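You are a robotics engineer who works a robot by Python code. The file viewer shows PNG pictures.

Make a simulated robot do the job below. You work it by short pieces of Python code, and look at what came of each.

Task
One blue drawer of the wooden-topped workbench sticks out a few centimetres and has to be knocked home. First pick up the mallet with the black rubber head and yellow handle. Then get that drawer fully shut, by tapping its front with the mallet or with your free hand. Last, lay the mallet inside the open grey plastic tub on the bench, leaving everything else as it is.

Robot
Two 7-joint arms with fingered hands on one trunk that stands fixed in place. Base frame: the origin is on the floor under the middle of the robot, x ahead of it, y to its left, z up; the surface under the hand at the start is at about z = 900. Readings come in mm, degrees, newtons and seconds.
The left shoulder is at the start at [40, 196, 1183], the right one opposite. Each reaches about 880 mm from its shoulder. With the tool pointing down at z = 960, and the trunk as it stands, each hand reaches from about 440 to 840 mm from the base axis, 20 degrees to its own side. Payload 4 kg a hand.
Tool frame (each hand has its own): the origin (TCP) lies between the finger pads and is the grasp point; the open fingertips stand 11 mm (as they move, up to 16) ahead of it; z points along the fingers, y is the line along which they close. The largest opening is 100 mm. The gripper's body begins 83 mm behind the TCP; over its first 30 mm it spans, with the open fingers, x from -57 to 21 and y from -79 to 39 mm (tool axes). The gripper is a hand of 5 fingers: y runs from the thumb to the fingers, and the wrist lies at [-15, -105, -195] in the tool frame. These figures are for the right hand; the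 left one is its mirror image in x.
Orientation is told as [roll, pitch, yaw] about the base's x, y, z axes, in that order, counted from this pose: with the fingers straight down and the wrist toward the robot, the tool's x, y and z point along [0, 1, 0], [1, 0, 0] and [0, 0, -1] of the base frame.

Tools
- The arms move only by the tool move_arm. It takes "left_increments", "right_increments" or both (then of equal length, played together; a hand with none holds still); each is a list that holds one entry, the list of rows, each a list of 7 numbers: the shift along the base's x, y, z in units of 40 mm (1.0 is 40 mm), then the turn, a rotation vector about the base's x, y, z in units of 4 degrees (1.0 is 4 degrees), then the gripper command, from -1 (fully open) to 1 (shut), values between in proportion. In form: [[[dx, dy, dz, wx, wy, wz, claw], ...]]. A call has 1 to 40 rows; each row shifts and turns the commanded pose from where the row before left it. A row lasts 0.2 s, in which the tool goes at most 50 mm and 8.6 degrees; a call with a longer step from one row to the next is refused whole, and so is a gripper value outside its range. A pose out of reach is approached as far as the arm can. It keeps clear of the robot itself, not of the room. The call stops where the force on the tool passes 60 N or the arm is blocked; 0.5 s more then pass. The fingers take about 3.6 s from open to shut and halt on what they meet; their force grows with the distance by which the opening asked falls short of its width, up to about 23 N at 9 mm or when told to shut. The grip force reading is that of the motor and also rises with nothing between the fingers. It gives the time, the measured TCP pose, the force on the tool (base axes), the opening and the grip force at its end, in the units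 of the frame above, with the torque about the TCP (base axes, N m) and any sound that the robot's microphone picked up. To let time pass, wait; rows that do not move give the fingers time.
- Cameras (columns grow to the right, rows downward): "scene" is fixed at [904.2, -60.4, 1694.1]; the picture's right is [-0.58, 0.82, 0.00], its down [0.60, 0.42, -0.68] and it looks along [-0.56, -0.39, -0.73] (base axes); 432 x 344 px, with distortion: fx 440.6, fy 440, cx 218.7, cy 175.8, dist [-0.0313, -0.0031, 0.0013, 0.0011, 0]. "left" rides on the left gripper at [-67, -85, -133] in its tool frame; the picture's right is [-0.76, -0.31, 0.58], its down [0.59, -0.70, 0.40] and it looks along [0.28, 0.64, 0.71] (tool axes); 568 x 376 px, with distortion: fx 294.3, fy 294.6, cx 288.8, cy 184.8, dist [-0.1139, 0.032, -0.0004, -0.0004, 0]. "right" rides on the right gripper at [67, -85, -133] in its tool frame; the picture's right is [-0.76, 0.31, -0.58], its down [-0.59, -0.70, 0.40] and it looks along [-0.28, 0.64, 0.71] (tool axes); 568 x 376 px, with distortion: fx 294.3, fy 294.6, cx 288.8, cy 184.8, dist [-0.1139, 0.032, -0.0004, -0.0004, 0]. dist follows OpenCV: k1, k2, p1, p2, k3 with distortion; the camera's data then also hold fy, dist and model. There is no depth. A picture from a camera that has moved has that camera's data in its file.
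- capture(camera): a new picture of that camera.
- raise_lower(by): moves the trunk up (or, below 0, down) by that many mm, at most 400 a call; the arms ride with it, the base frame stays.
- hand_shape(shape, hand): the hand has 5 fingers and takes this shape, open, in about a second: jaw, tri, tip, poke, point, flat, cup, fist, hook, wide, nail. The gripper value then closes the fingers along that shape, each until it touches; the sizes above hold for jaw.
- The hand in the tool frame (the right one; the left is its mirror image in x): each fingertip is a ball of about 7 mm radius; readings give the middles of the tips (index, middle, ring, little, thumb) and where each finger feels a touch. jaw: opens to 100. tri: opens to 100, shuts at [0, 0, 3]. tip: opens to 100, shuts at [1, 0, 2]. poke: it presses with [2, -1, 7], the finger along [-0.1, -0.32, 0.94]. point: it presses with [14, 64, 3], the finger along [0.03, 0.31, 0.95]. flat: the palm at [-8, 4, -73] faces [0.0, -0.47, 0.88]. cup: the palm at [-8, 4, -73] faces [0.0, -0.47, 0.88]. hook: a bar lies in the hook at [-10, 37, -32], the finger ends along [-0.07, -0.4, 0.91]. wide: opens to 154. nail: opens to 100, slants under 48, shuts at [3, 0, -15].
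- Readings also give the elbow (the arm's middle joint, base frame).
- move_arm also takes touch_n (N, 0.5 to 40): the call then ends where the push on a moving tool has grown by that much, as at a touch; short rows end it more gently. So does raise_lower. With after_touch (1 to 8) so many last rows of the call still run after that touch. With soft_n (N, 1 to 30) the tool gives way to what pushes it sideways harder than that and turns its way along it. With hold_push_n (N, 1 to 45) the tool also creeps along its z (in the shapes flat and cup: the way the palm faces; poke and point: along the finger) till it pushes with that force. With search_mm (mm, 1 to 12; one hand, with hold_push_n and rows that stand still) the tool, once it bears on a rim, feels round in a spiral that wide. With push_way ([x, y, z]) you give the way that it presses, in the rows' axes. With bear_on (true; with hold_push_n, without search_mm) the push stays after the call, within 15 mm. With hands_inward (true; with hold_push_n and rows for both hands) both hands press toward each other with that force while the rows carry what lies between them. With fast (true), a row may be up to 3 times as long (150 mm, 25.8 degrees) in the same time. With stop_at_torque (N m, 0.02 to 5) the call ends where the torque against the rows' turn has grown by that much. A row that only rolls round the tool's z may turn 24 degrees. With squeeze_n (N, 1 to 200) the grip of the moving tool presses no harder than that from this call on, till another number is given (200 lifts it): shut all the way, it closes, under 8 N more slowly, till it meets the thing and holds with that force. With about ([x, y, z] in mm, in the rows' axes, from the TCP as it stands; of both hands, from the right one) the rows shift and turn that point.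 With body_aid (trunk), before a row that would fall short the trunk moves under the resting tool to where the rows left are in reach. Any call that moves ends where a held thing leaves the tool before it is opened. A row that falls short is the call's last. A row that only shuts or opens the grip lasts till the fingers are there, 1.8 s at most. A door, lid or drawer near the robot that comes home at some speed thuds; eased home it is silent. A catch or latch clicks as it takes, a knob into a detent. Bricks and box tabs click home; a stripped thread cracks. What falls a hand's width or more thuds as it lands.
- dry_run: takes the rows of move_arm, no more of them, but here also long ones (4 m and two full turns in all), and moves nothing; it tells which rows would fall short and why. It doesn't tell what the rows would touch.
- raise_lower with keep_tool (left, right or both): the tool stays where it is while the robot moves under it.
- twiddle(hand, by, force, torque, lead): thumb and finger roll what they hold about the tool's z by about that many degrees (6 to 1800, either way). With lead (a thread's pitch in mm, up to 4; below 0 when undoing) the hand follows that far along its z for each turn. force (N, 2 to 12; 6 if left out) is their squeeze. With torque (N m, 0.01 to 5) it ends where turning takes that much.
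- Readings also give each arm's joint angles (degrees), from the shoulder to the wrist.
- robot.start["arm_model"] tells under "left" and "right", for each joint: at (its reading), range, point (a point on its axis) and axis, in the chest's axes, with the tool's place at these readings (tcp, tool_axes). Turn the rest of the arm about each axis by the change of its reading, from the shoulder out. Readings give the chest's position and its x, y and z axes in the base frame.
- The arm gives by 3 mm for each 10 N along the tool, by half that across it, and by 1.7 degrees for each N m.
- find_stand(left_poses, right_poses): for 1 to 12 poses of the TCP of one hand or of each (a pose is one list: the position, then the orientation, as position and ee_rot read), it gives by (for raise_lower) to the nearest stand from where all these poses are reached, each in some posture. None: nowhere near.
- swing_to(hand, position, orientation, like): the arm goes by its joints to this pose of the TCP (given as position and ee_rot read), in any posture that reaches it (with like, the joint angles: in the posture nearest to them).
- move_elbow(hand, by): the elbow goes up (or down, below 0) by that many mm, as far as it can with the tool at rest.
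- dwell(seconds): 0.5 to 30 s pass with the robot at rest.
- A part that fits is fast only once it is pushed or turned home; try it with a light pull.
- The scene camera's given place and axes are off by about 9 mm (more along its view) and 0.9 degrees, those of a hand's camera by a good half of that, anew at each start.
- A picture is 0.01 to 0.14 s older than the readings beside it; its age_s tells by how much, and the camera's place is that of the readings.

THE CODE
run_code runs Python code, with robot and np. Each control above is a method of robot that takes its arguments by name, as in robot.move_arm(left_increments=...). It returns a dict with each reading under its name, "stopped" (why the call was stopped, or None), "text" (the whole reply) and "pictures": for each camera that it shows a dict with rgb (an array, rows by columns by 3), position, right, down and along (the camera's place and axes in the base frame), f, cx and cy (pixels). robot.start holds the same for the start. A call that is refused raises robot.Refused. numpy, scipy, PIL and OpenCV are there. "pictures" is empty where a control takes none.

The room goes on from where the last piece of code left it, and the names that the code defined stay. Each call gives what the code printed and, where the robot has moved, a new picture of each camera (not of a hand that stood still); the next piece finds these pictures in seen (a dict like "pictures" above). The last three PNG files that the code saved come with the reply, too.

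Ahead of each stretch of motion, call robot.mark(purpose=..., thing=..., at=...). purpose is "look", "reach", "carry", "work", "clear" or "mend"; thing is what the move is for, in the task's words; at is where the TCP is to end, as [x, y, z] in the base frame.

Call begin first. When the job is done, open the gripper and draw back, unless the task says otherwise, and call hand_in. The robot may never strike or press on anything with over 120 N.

Request:
begin()

```text
The code runs in /workdir/runs/start0.
clock: 0.0
left_position: [610.6, -43.0, 1224.2]
left_ee_rot: [-0.1, 0.0, 0.0]
left_ft_force: [0.0, 0.0, 0.1]
left_moment: [0.01, -0.01, 0.0]
left_grip_width: 99.5
left_finger_force: 0.0
left_shape: jaw
left_fingertips: [[-5.8, 54.9, 0.0], [10.7, 57.5, 4.0], [28.7, 58.1, -0.3], [42.4, 52.9, -20.6], [-0.3, -58.4, 3.8]]
left_joint angles: [92.2, -2.6, -38.9, 72.6, 30.9, -114.1, 42.2]
left_elbow: [384.5, 162.3, 1198.7]
right_position: [331.1, -498.3, 1130.9]
right_ee_rot: [0.0, 0.0, 0.0]
right_ft_force: [-0.1, -0.1, 0.4]
right_moment: [-0.02, -0.04, -0.01]
right_grip_width: 99.9
right_finger_force: 0.0
right_shape: jaw
right_fingertips: [[6.1, 54.8, 0.0], [-11.3, 57.0, 4.1], [-28.0, 57.0, 0.5], [-42.9, 52.7, -20.3], [0.1, -57.6, 2.5]]
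right_joint angles: [52.4, 128.4, -45.2, 117.9, 117.0, -50.0, -1.6]
right_elbow: [-91.7, -475.8, 1329.0]
trunk travel left (down, up): [-381.0, 366.0]
chest position: [22.1, -0.6, 1183.6]
chest axes: [[0.9977, 0.0, -0.0683], [0.0, 1.0, 0.0002], [0.0683, -0.0002, 0.9977]]
at 0 s; pictures: scene, right, left
```

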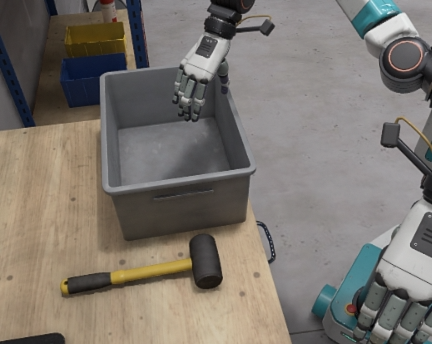

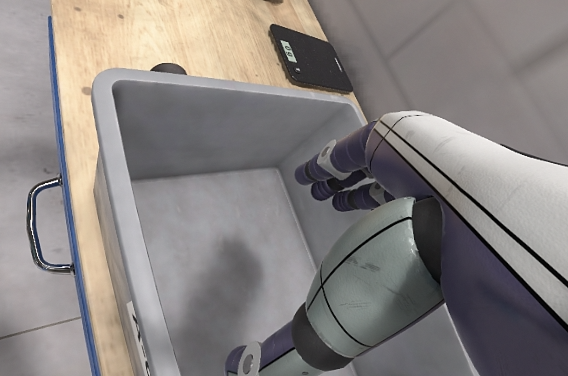

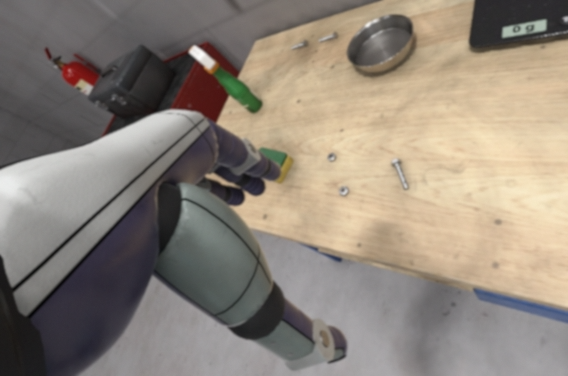

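```python
import cv2, json
from PIL import Image
S=robot.start
print(S.keys())
for k,p in S['pictures'].items():
    print(k,{a:(b if a!='rgb' else b.shape) for a,b in p.items()})
    im=Image.fromarray(p['rgb']); im=im.resize((im.width*3,im.height*3),Image.LANCZOS); im.save(f'{k}0.png')
print(S['arm_model'])
```

```text
dict_keys(['stopped', 'text', 'clock', 'left_position', 'left_ee_rot', 'left_ft_force', 'left_moment', 'left_grip_width', 'left_finger_force', 'left_shape', 'left_fingertips', 'left_joint angles', 'left_elbow', 'right_position', 'right_ee_rot', 'right_ft_force', 'right_moment', 'right_grip_width', 'right_finger_force', 'right_shape', 'right_fingertips', 'right_joint angles', 'right_elbow', 'trunk travel left (down, up)', 'chest position', 'chest axes', 'pictures', 'arm_model'])
scene {'position': array([ 904.2,  -60.4, 1694.1]), 'right': array([-0.5752,  0.818 ,  0.    ]), 'down': array([ 0.597 ,  0.4198, -0.6836]), 'along': array([-0.5592, -0.3932, -0.7299]), 'f': 440.6, 'cx': 218.7, 'cy': 175.8, 'fy': 440.0, 'dist': array([-0.0313, -0.0031,  0.0013,  0.0011,  0.    ]), 'model': 'radial', 'age_s': 0.045, 'rgb': (344, 432, 3)}
right {'position': array([ 242.8, -430.4, 1264.5]), 'right': array([ 0.3067, -0.7572,  0.5767]), 'down': array([-0.703 , -0.5887, -0.399 ]), 'along': array([ 0.6417, -0.2831, -0.7128]), 'f': 294.3, 'cx': 288.8, 'cy': 184.8, 'fy': 294.6, 'dist': array([-0.1139,  0.032 , -0.0004, -0.0004,  0.    ]), 'model': 'radial', 'age_s': 0.024, 'rgb': (376, 568, 3)}
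left {'position': array([ 526. , -109.9, 1356.9]), 'right': array([-0.3055, -0.7566, -0.5781]), 'down': array([-0.7031,  0.5887, -0.3989]), 'along': array([ 0.6421,  0.2846, -0.7118]), 'f': 294.3, 'cx': 288.8, 'cy': 184.8, 'fy': 294.6, 'dist': array([-0.1139,  0.032 , -0.0004, -0.0004,  0.    ]), 'model': 'radial', 'age_s': 0.042, 'rgb': (376, 568, 3)}
{'left': {'at': [92.16, -2.58, -38.92, 72.57, 30.85, -114.15, 42.16], 'range': [[-66.0, 170.0], [-23.0, 147.0], [-147.0, 147.0], [2.0, 144.0], [-164.0, 164.0], [-115.0, 115.0], [-172.0, 172.0]], 'point': [[19.6, 125.4, 0.2], [19.6, 196.4, 0.2], [122.3, 191.8, 4.1], [360.4, 161.9, 36.9], [414.6, 104.2, 107.2], [467.2, -27.6, 269.2], [503.2, -27.6, 227.6]], 'axis': [[0.0, -1.0, 0.0002], [-0.038, 0.0002, 0.9993], [-0.9983, 0.045, -0.038], [-0.0111, -0.7774, -0.629], [-0.244, 0.6121, -0.7522], [-0.5068, -0.7418, -0.4392], [-0.6546, -0.0003, 0.7559]], 'slides': [False, False, False, False, False, False, False], 'tcp': [585.4, -42.6, 81.9], 'tool_axes': [[-0.0007, 1.0, -0.0002], [0.9977, 0.0007, 0.0679], [0.0679, -0.0001, -0.9977]]}, 'right': {'at': [52.36, 128.37, -45.19, 117.93, 117.0, -50.0, -1.63], 'range': [[-66.0, 170.0], [-23.0, 147.0], [-147.0, 147.0], [2.0, 144.0], [-164.0, 164.0], [-115.0, 115.0], [-172.0, 172.0]], 'point': [[19.6, -125.0, 0.3], [19.6, -196.0, 0.3], [-31.1, -276.7, 39.3], [-122.7, -478.4, 137.0], [-22.1, -508.0, 151.9], [193.2, -512.7, 155.3], [229.2, -512.7, 113.8]], 'axis': [[0.0, -1.0, 0.0002], [-0.6105, -0.0001, -0.792], [-0.4916, -0.784, 0.379], [-0.0046, 0.4376, 0.8992], [0.9996, -0.0218, 0.0158], [-0.0215, -0.9996, -0.0185], [0.655, -0.0001, -0.7557]], 'slides': [False, False, False, False, False, False, False], 'tcp': [311.5, -497.7, -32.0], 'tool_axes': [[0.0, 1.0, -0.0002], [0.9977, 0.0, 0.0683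], [0.0683, -0.0002, -0.9977]]}}
at 0 s; pictures: scene0.png, right0.png, left0.png
```

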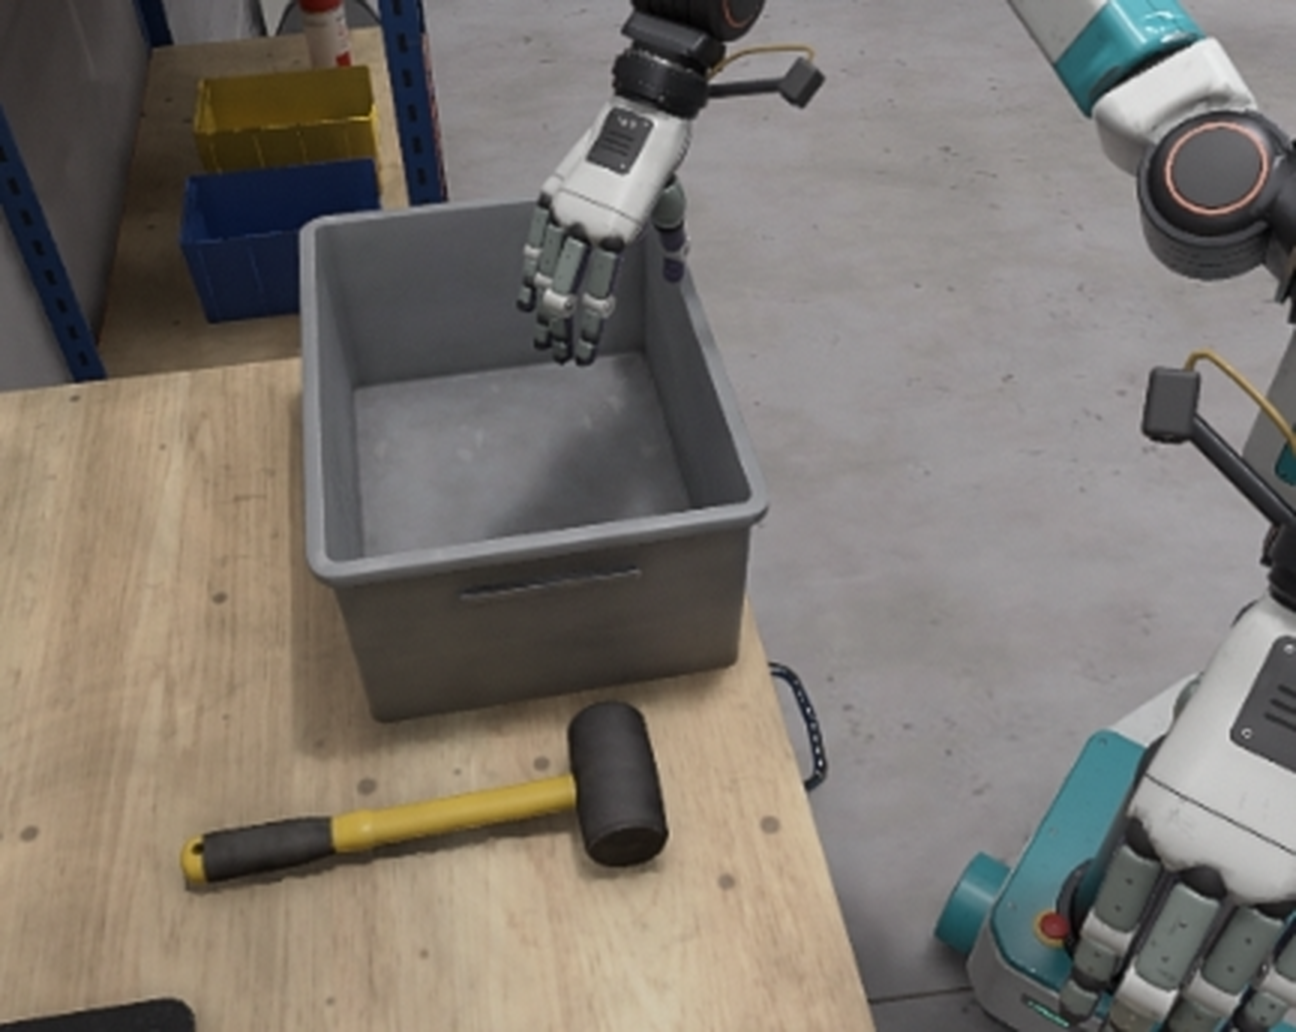

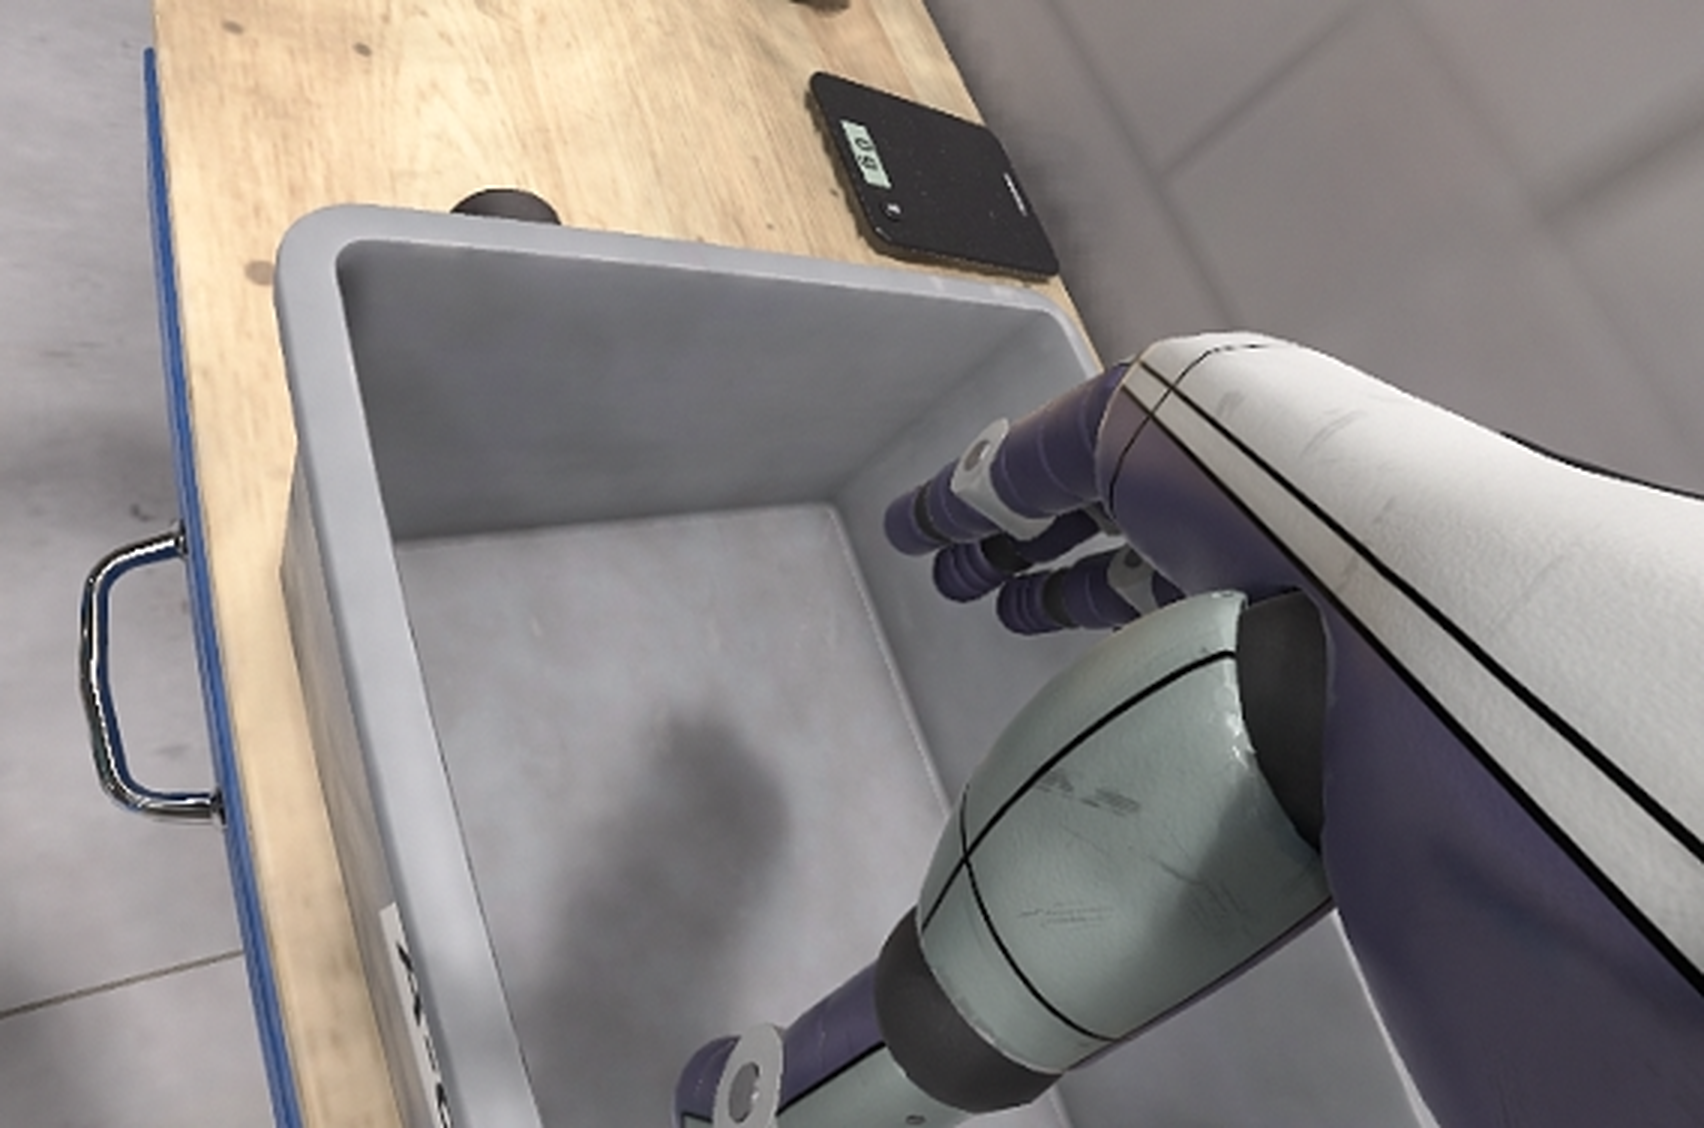

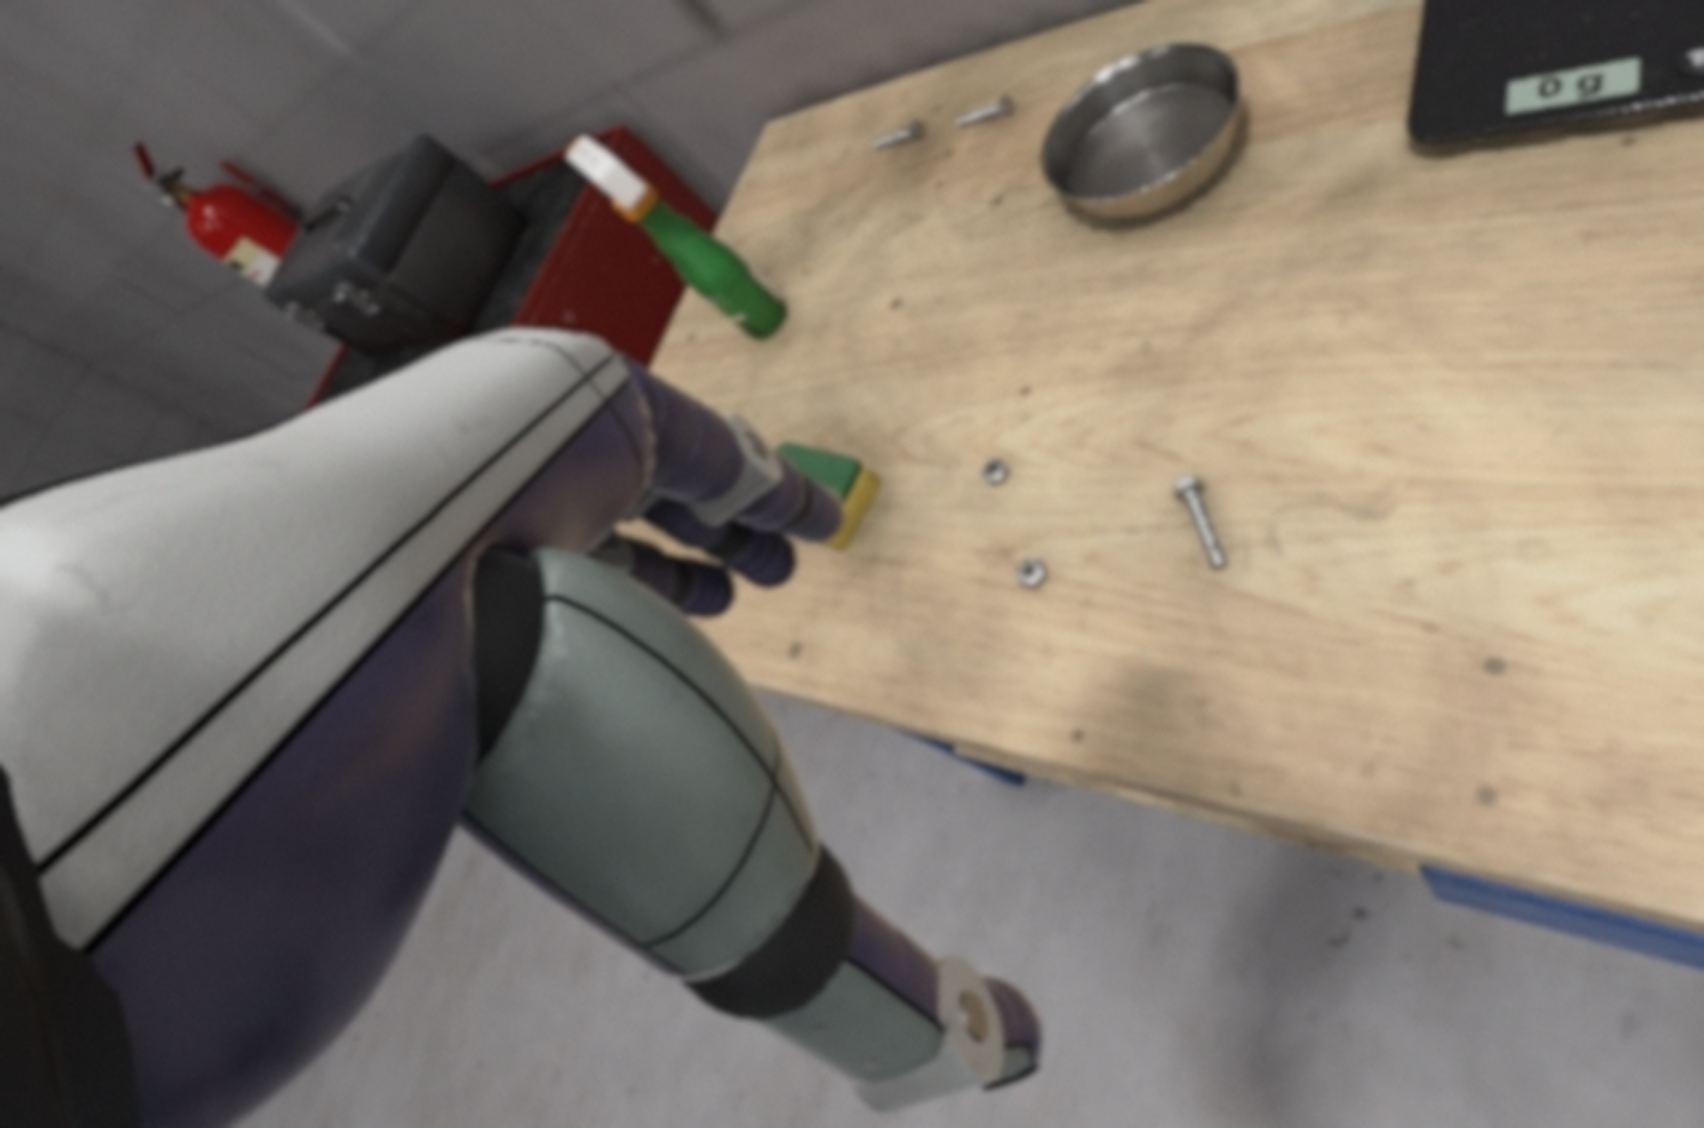

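```python
from scipy.spatial.transform import Rotation as Rot
np.set_printoptions(precision=1,suppress=True,linewidth=160)
def K(p): return np.array([[p['f'],0,p['cx']],[0,p['fy'],p['cy']],[0,0,1.]])
def Rc(p):
    M=np.array([p['right'],p['down'],p['along']]); U,_,Vt=np.linalg.svd(M); return U@Vt
def ray(p,u,v):
    n=cv2.undistortPointsIter(np.array([[[u,v]]],float),K(p),np.array(p['dist']),None,None,(3,100,1e-9))[0,0]
    d=Rc(p).T@np.array([n[0],n[1],1]); return d/np.linalg.norm(d)
def onz(p,u,v,z):
    d=ray(p,u,v); o=np.array(p['position']); return o+d*(z-o[2])/d[2]
def proj(p,P):
    P=np.atleast_2d(np.array(P,float)); c=(P-p['position'])@Rc(p).T
    x=c[:,0]/c[:,2]; y=c[:,1]/c[:,2]; k1,k2,p1,p2,k3=p['dist']; r2=x*x+y*y
    rad=1+k1*r2+k2*r2*r2+k3*r2**3
    xd=x*rad+2*p1*x*y+p2*(r2+2*x*x); yd=y*rad+p1*(r2+2*y*y)+2*p2*x*y
    uv=np.c_[p['f']*xd+p['cx'],p['fy']*yd+p['cy']]
    uv[(c[:,2]<=1)|(r2>3)]=-1e4
    return uv
def tri(obs):
    A=np.zeros((3,3));b=np.zeros(3)
    for p,u,v in obs:
        d=ray(p,u,v);M=np.eye(3)-np.outer(d,d);A+=M;b+=M@p['position']
    X=np.linalg.solve(A,b)
    return X,[float(np.linalg.norm(np.cross(X-p['position'],ray(p,u,v)))) for p,u,v in obs]
def u3(u,v,s=3): return ((u+.5)/s-.5,(v+.5)/s-.5)
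P0=S['pictures']; sc,rc,lc=P0['scene'],P0['right'],P0['left']
def ortho(p,z,xr=(0,1300),yr=(-1000,700),res=1.5):
    xs=np.arange(xr[1],xr[0],-res); ys=np.arange(yr[1],yr[0],-res)
    Y,X=np.meshgrid(ys,xs); uv=proj(p,np.c_[X.ravel(),Y.ravel(),np.full(X.size,z)]).astype(np.float32)
    im=cv2.remap(p['rgb'],uv[:,0].reshape(X.shape),uv[:,1].reshape(X.shape),cv2.INTER_CUBIC)
    for x in range(int(np.ceil(xr[0]/100))*100,xr[1],100):
        r=int((xr[1]-x)/res); cv2.line(im,(0,r),(im.shape[1],r),(0,255,255),1); cv2.putText(im,str(x),(2,r-2),0,0.4,(255,0,0),1)
    for y in range(int(np.ceil(yr[0]/100))*100,yr[1],100):
        c=int((yr[1]-y)/res); cv2.line(im,(c,0),(c,im.shape[0]),(0,255,255),1); cv2.putText(im,str(y),(c+2,12),0,0.4,(255,0,0),1)
    return im
for n,p in P0.items(): Image.fromarray(ortho(p,900)).save(f'o_{n}.png')
print('edge scene',[onz(sc,*u3(*q),900) for q in [(748,600),(808,800),(873,1028)]])
print('edge right',[onz(rc,*u3(*q),900) for q in [(155,10),(175,300),(220,690),(300,1120)]])
print('edge left',[onz(lc,*u3(*q),900) for q in [(760,688),(1100,778),(1430,862),(1700,928)]])
print('knots scene',[onz(sc,*u3(*q),900) for q in [(770,825),(726,882),(541,763),(367,786)]])
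print('knots right',[onz(rc,*u3(*q),900) for q in [(260,272),(233,27),(362,49)]])
print('knots left',[onz(lc,*u3(*q),900) for q in [(1486,796),(1494,666)]])
```

```text
edge scene [array([ 317.8, -385.7,  900. ]), array([ 446.3, -255. ,  900. ]), array([ 561.8, -140.4,  900. ])]
edge right [array([ 566.3, -129.3,  900. ]), array([ 446.7, -248. ,  900. ]), array([ 328.6, -367.6,  900. ]), array([ 226.8, -473.2,  900. ])]
edge left [array([899.6, 193.5, 900. ]), array([705.5,  -0.1, 900. ]), array([ 590.6, -113.6,  900. ]), array([ 524.6, -179.9,  900. ])]
knots scene [array([ 478.1, -266.1,  900. ]), array([ 531.1, -267.3,  900. ]), array([ 528.9, -424.6,  900. ]), array([ 613.8, -512.1,  900. ])]
knots right [array([ 482.6, -258.4,  900. ]), array([ 589.2, -151.1,  900. ]), array([ 635.5, -189.8,  900. ])]
knots left [array([ 602.3, -149.5,  900. ]), array([ 647.4, -188.5,  900. ])]
at 0 s; pictures: o_scene.png, o_right.png, o_left.png
```

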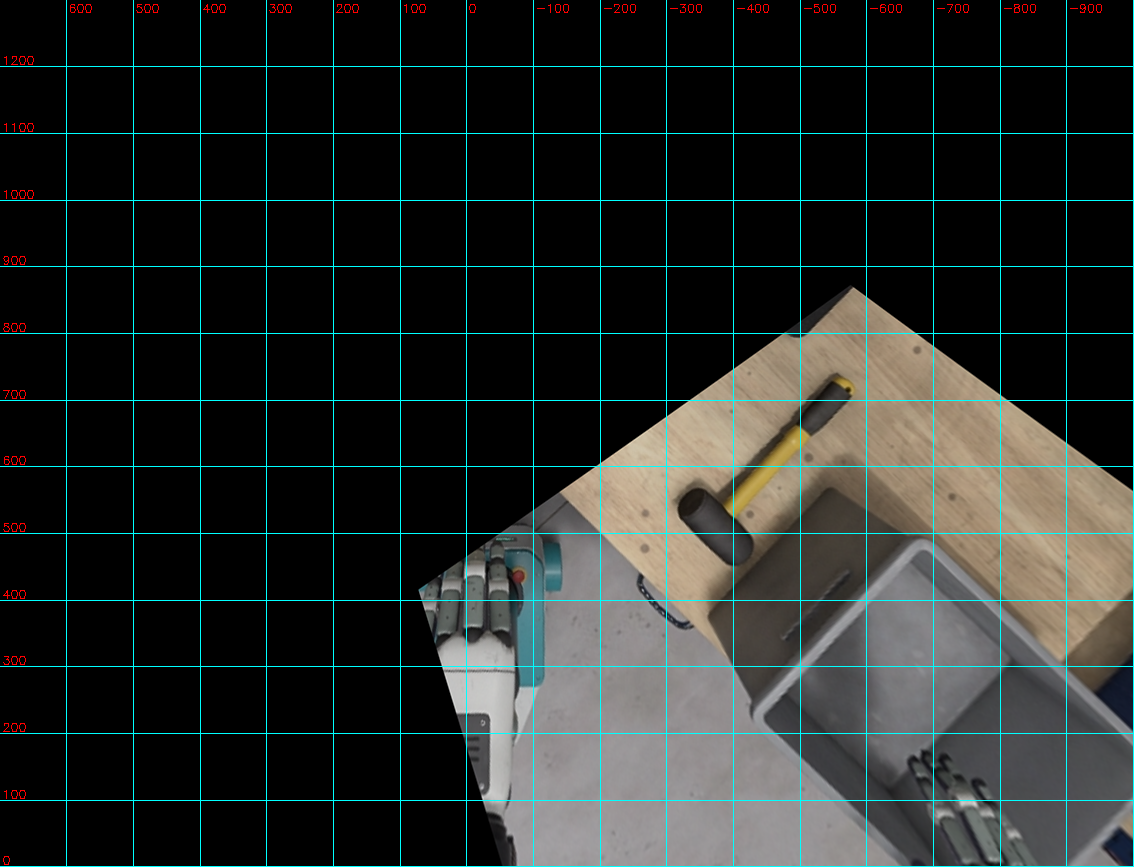

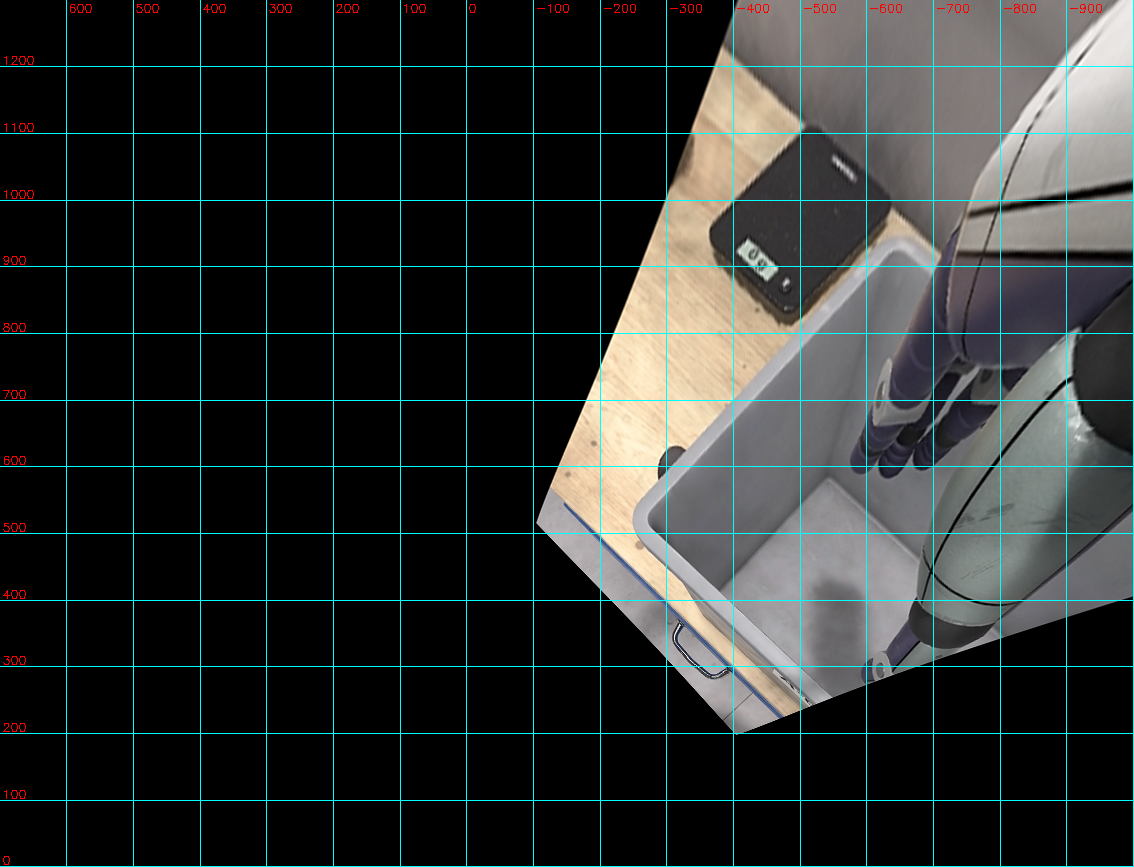

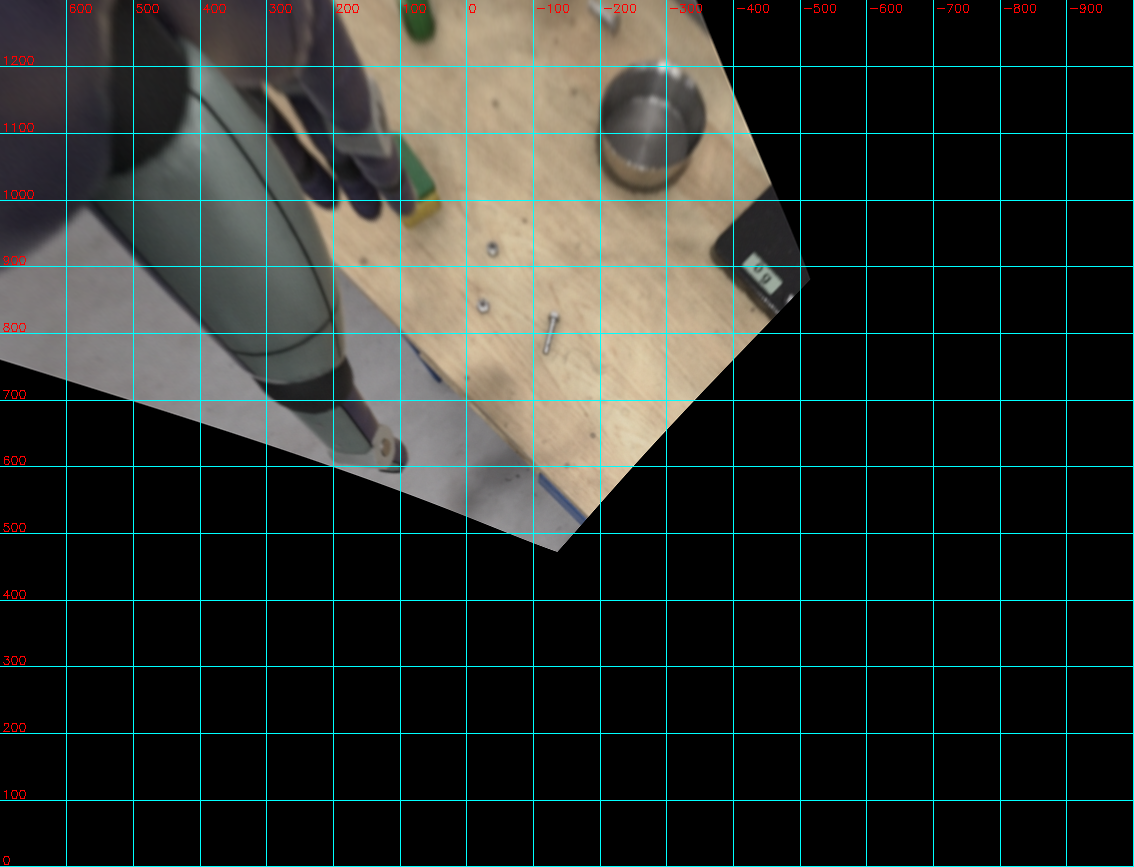

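```python
s2=np.sqrt(.5)
Nv=np.array([s2,-s2,0]);Av=np.array([s2,s2,0]);Zv=np.array([0,0,1.])
B=np.array([Nv,Av,Zv])
def b(P): return B@np.array(P)
def w(n,a,z): return B.T@np.array([n,a,z],float)
def T(name,*obs):
    X,e=tri([(p,*u3(u,v)) for p,u,v in obs]); print(name,X,'bench',b(X),np.array(e))
T('knot1',(sc,770,825),(rc,260,272))
T('knot2',(lc,1486,796),(rc,233,27))
T('knot3',(lc,1494,666),(rc,362,49))
T('rim in front-left',(sc,750,497),(rc,343,247))
T('rim in back-left',(sc,330,558),(rc,1050,314))
T('handle L corner',(sc,820,775),(rc,97,572))
T('handle R corner',(sc,790,672),(rc,118,795))
T('drawer top-left',(lc,1422,868),(rc,147,49))
for z in (1060,1080,1100):
    print(z,'rim outer scene',[b(onz(sc,*u3(*q),z)) for q in [(768,505),(312,575),(300,222),(665,192)]])
    print(z,'rim outer right',[b(onz(rc,*u3(*q),z)) for q in [(285,222),(1060,295),(350,620),(470,1100)]])
print('floor scene',[b(onz(sc,*u3(*q),903)) for q in [(357,388),(640,354),(378,720),(737,662)]])
print('floor right',[b(onz(rc,*u3(*q),903)) for q in [(832,505),(400,545),(950,810)]])
print('mallet handle',[b(onz(sc,*u3(*q),z)) for q,z in [((183,863),915),((203,858),915),((333,835),920),((575,792),928)]])
print('mallet head',[b(onz(sc,*u3(*q),930)) for q in [(627,842),(587,845),(667,835),(570,735),(645,725)]])
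im=Image.fromarray(sc['rgb']).crop((50,200,290,320)).resize((1680,840),Image.BICUBIC); im.save('c1.png')
im=Image.fromarray(lc['rgb']).crop((280,220,568,340)).resize((288*6,720),Image.BICUBIC); im.save('c2.png')
```

```text
knot1 [ 479.9 -262.9  905.6] bench [525.3 153.5 905.6] [2.1 2.1]
knot2 [ 600.4 -147.3  892.1] bench [528.7 320.4 892.1] [4.2 4.2]
knot3 [ 646.5 -187.   893.2] bench [589.4 324.9 893.2] [3.7 3.7]
rim in front-left [ 380.1 -353.6 1085.9] bench [ 518.8   18.8 1085.9] [1.7 1.7]
rim in back-left [ 576.6 -535.4 1087.4] bench [ 786.3   29.1 1087.4] [2.1 2.1]
handle L corner [ 366.2 -280.3  806.2] bench [457.1  60.7 806.2] [1.9 1.9]
handle R corner [ 294.9 -351.3  808. ] bench [456.9 -39.9 808. ] [1.7 1.7]
drawer top-left [ 593.7 -105.8  845.4] bench [494.6 345.  845.4] [5.3 5.3]
1060 rim outer scene [array([ 503.4,    3.1, 1060. ]), array([ 804. ,   13.8, 1060. ]), array([ 816.7, -390.8, 1060. ]), array([ 504.7, -381.4, 1060. ])]
1060 rim outer right [array([ 509.9,   47.5, 1060. ]), array([ 847. ,   67.7, 1060. ]), array([ 511.5,  -62. , 1060. ]), array([ 515.3, -164.3, 1060. ])]
1080 rim outer scene [array([ 509. ,   21.9, 1080. ]), array([ 800.2,   32.2, 1080. ]), array([ 812.5, -359.7, 1080. ]), array([ 510.3, -350.6, 1080. ])]
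1080 rim outer right [array([ 506.6,   29.8, 1080. ]), array([ 810.7,   48.1, 1080. ]), array([ 508. ,  -68.9, 1080. ]), array([ 511.4, -161.2, 1080. ])]
1100 rim outer scene [array([ 514.7,   40.6, 1100. ]), array([ 796.3,   50.6, 1100. ]), array([ 808.2, -328.5, 1100. ]), array([ 515.9, -319.7, 1100. ])]
1100 rim outer right [array([ 503.3,   12.2, 1100. ]), array([ 774.4,   28.5, 1100. ]), array([ 504.5,  -75.8, 1100. ]), array([ 507.6, -158.1, 1100. ])]
floor scene [array([ 794.8, -353.9,  903. ]), array([ 532.2, -356.9,  903. ]), array([786.4,  19.2, 903. ]), array([519.5,  12.2, 903. ])]
floor right [array([794.5,  28.8, 903. ]), array([562.3,  22.3, 903. ]), array([ 803.5, -152.5,  903. ])]
mallet handle [array([915.1, 120.8, 915. ]), array([902.2, 119.2, 915. ]), array([816.5, 119.4, 920. ]), array([654.6, 118.8, 928. ])]
mallet head [array([626.4, 163.1, 930. ]), array([652.2, 160.8, 930. ]), array([599.9, 162.5, 930. ]), array([652.2,  74.2, 930. ]), array([599.7,  74.9, 930. ])]
at 0 s; pictures: c1.png, c2.png
```

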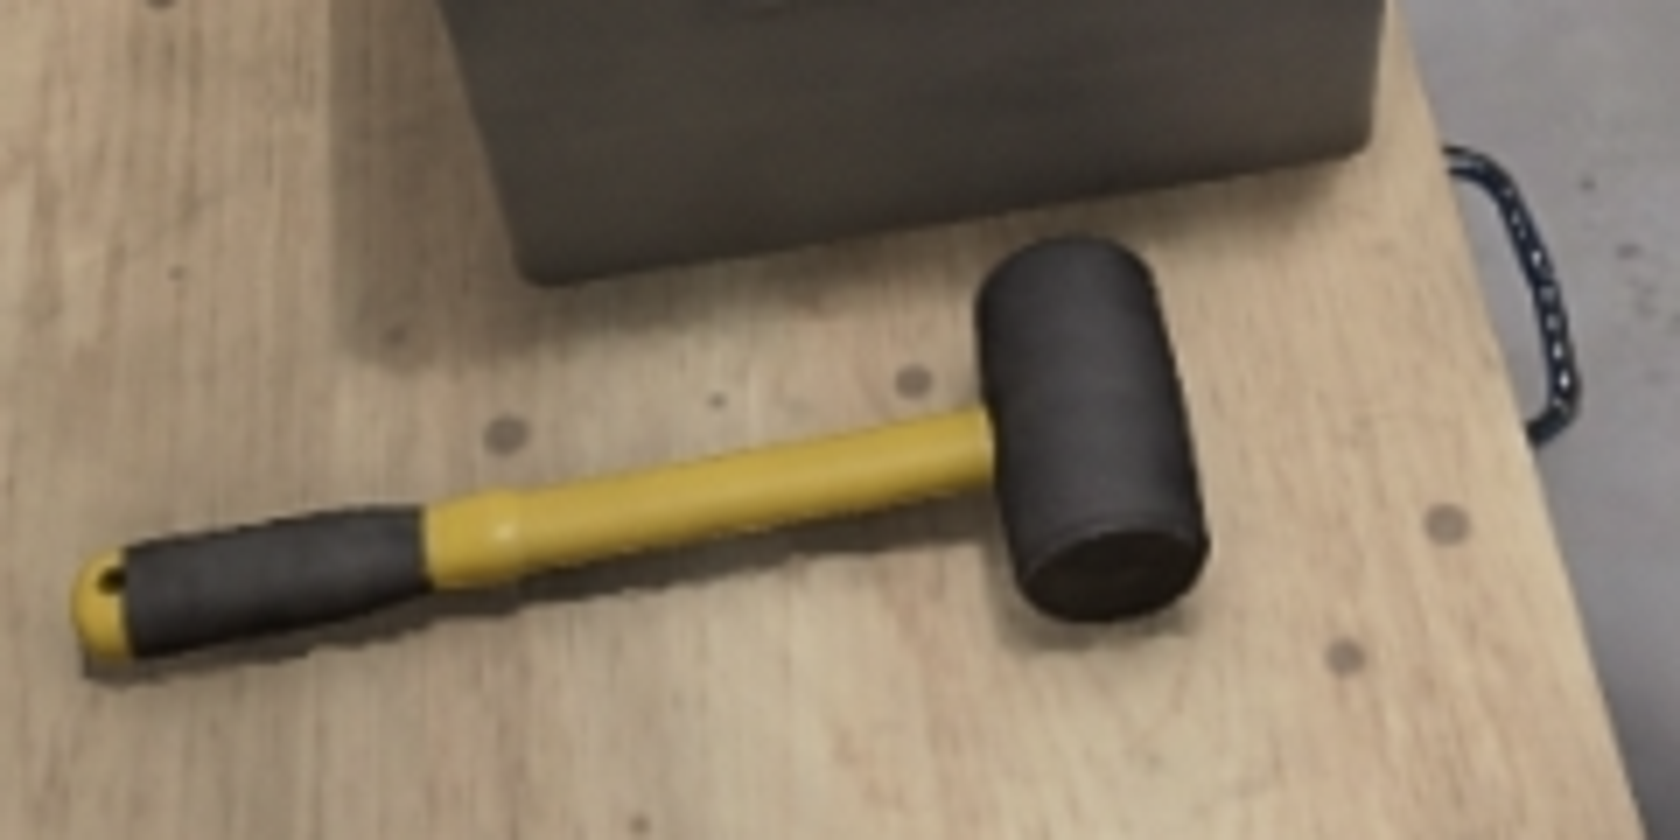

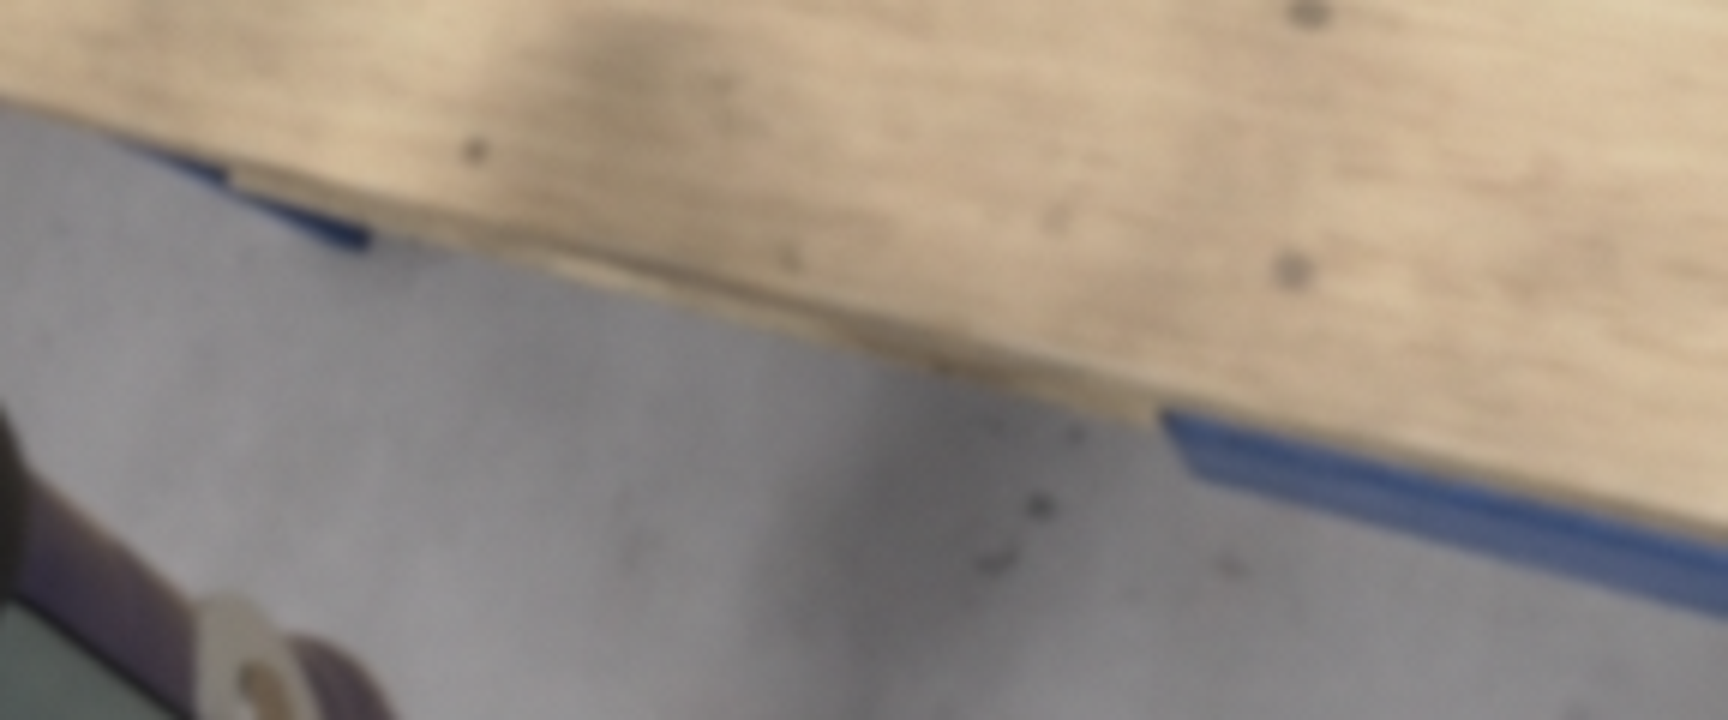

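```python
R0=np.array([[0,1,0],[1,0,0],[0,0,-1.]]).T
def Rtool(rpy): return Rot.from_euler('xyz',rpy,degrees=True).as_matrix()@R0
def rpy_of(R): return Rot.from_matrix(R@R0.T).as_euler('xyz',degrees=True)
AM=S['arm_model']
def fk(hand,q,st):
    m=AM[hand]; pts=[np.array(p,float) for p in m['point']]+[np.array(m['tcp'],float)]
    ax=[np.array(a,float)/np.linalg.norm(a) for a in m['axis']]; Rt=np.array(m['tool_axes']).T
    for i in range(7):
        R=Rot.from_rotvec(ax[i]*np.radians(q[i]-m['at'][i])).as_matrix()
        for j in range(i+1,8): pts[j]=pts[i]+R@(pts[j]-pts[i])
        for j in range(i+1,7): ax[j]=R@ax[j]
        Rt=R@Rt
    C=np.array(st['chest axes']).T; c=np.array(st['chest position'])
    return np.array([c+C@p for p in pts]),C@Rt
pts,Rt=fk('right',S['right_joint angles'],S); print(pts)
im=cv2.resize(sc['rgb'],None,fx=3,fy=3,interpolation=cv2.INTER_CUBIC)
def draw(im,p,P,s=3,col=(255,0,0),r=3):
    for u,v in proj(p,P): cv2.circle(im,(int(round((u+.5)*s-.5)),int(round((v+.5)*s-.5))),r,col,-1)
for h in('right','left'):
    pts,Rt=fk(h,S[h+'_joint angles'],S); draw(im,sc,pts)
    draw(im,sc,np.array(S[h+'_position'])+np.array(S[h+'_fingertips'])@Rtool(S[h+'_ee_rot']).T,col=(0,255,0))
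    draw(im,sc,P0[h]['position'],col=(0,255,255))
Image.fromarray(im).save('c1.png')
def rows_through(p0,Rs,way,step=40,astep=7.0):
    """way: list of (pos,R,grip,n or None); straight pieces"""
    rows=[];p=np.array(p0,float);R=Rs
    for pos,Rn,g,n in way:
        d=np.array(pos,float)-p; rv=Rot.from_matrix(Rn@R.T).as_rotvec(degrees=True)
        if n is None: n=int(max(1,np.ceil(np.linalg.norm(d)/step),np.ceil(np.linalg.norm(rv)/astep)))
        rows+=[list(d/n/40)+list(rv/n/4)+[g] for _ in range(n)]; p=np.array(pos,float);R=Rn
    return [[float(x) for x in r] for r in rows]
Rg=Rtool([0,18,45]); print(B@Rg, 'wrist',b(w(685,119,924)+Rg@[-15,-105,-195]))
rows=rows_through(S['right_position'],Rtool(S['right_ee_rot']),[(w(680,125,1145),Rg,0,None),(w(685,119,924),Rg,0,None)])
d=robot.dry_run(right_increments=[rows]); print(d)
```

```text
[[  41.7 -125.6 1182.5]
 [  41.7 -196.6 1182.5]
 [  -6.3 -277.3 1224.9]
 [ -91.2 -478.9 1328.6]
 [  10.2 -508.6 1336.6]
 [ 225.2 -513.5 1325.5]
 [ 258.3 -513.6 1281.7]
 [ 330.6 -498.6 1130.6]]
[[-1.   0.   0. ]
 [ 0.   1.  -0.3]
 [ 0.  -0.3 -1. ]] wrist [ 700.    79.4 1141.9]
{'stopped': None, 'text': 'every row is in reach\nright fingertips at the last pose, as now bent (base frame): [[600.0, -359.0, 907.0], [612.0, -370.0, 902.0], [625.0, -382.0, 906.0], [637.0, -390.0, 927.0], [527.0, -440.0, 939.0]]', 'every row is in reach': '', 'right fingertips at the last pose, as now bent (base frame)': [[600.0, -359.0, 907.0], [612.0, -370.0, 902.0], [625.0, -382.0, 906.0], [637.0, -390.0, 927.0], [527.0, -440.0, 939.0]], 'pictures': {}}
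at 0 s; pictures: scene, c1.png
```

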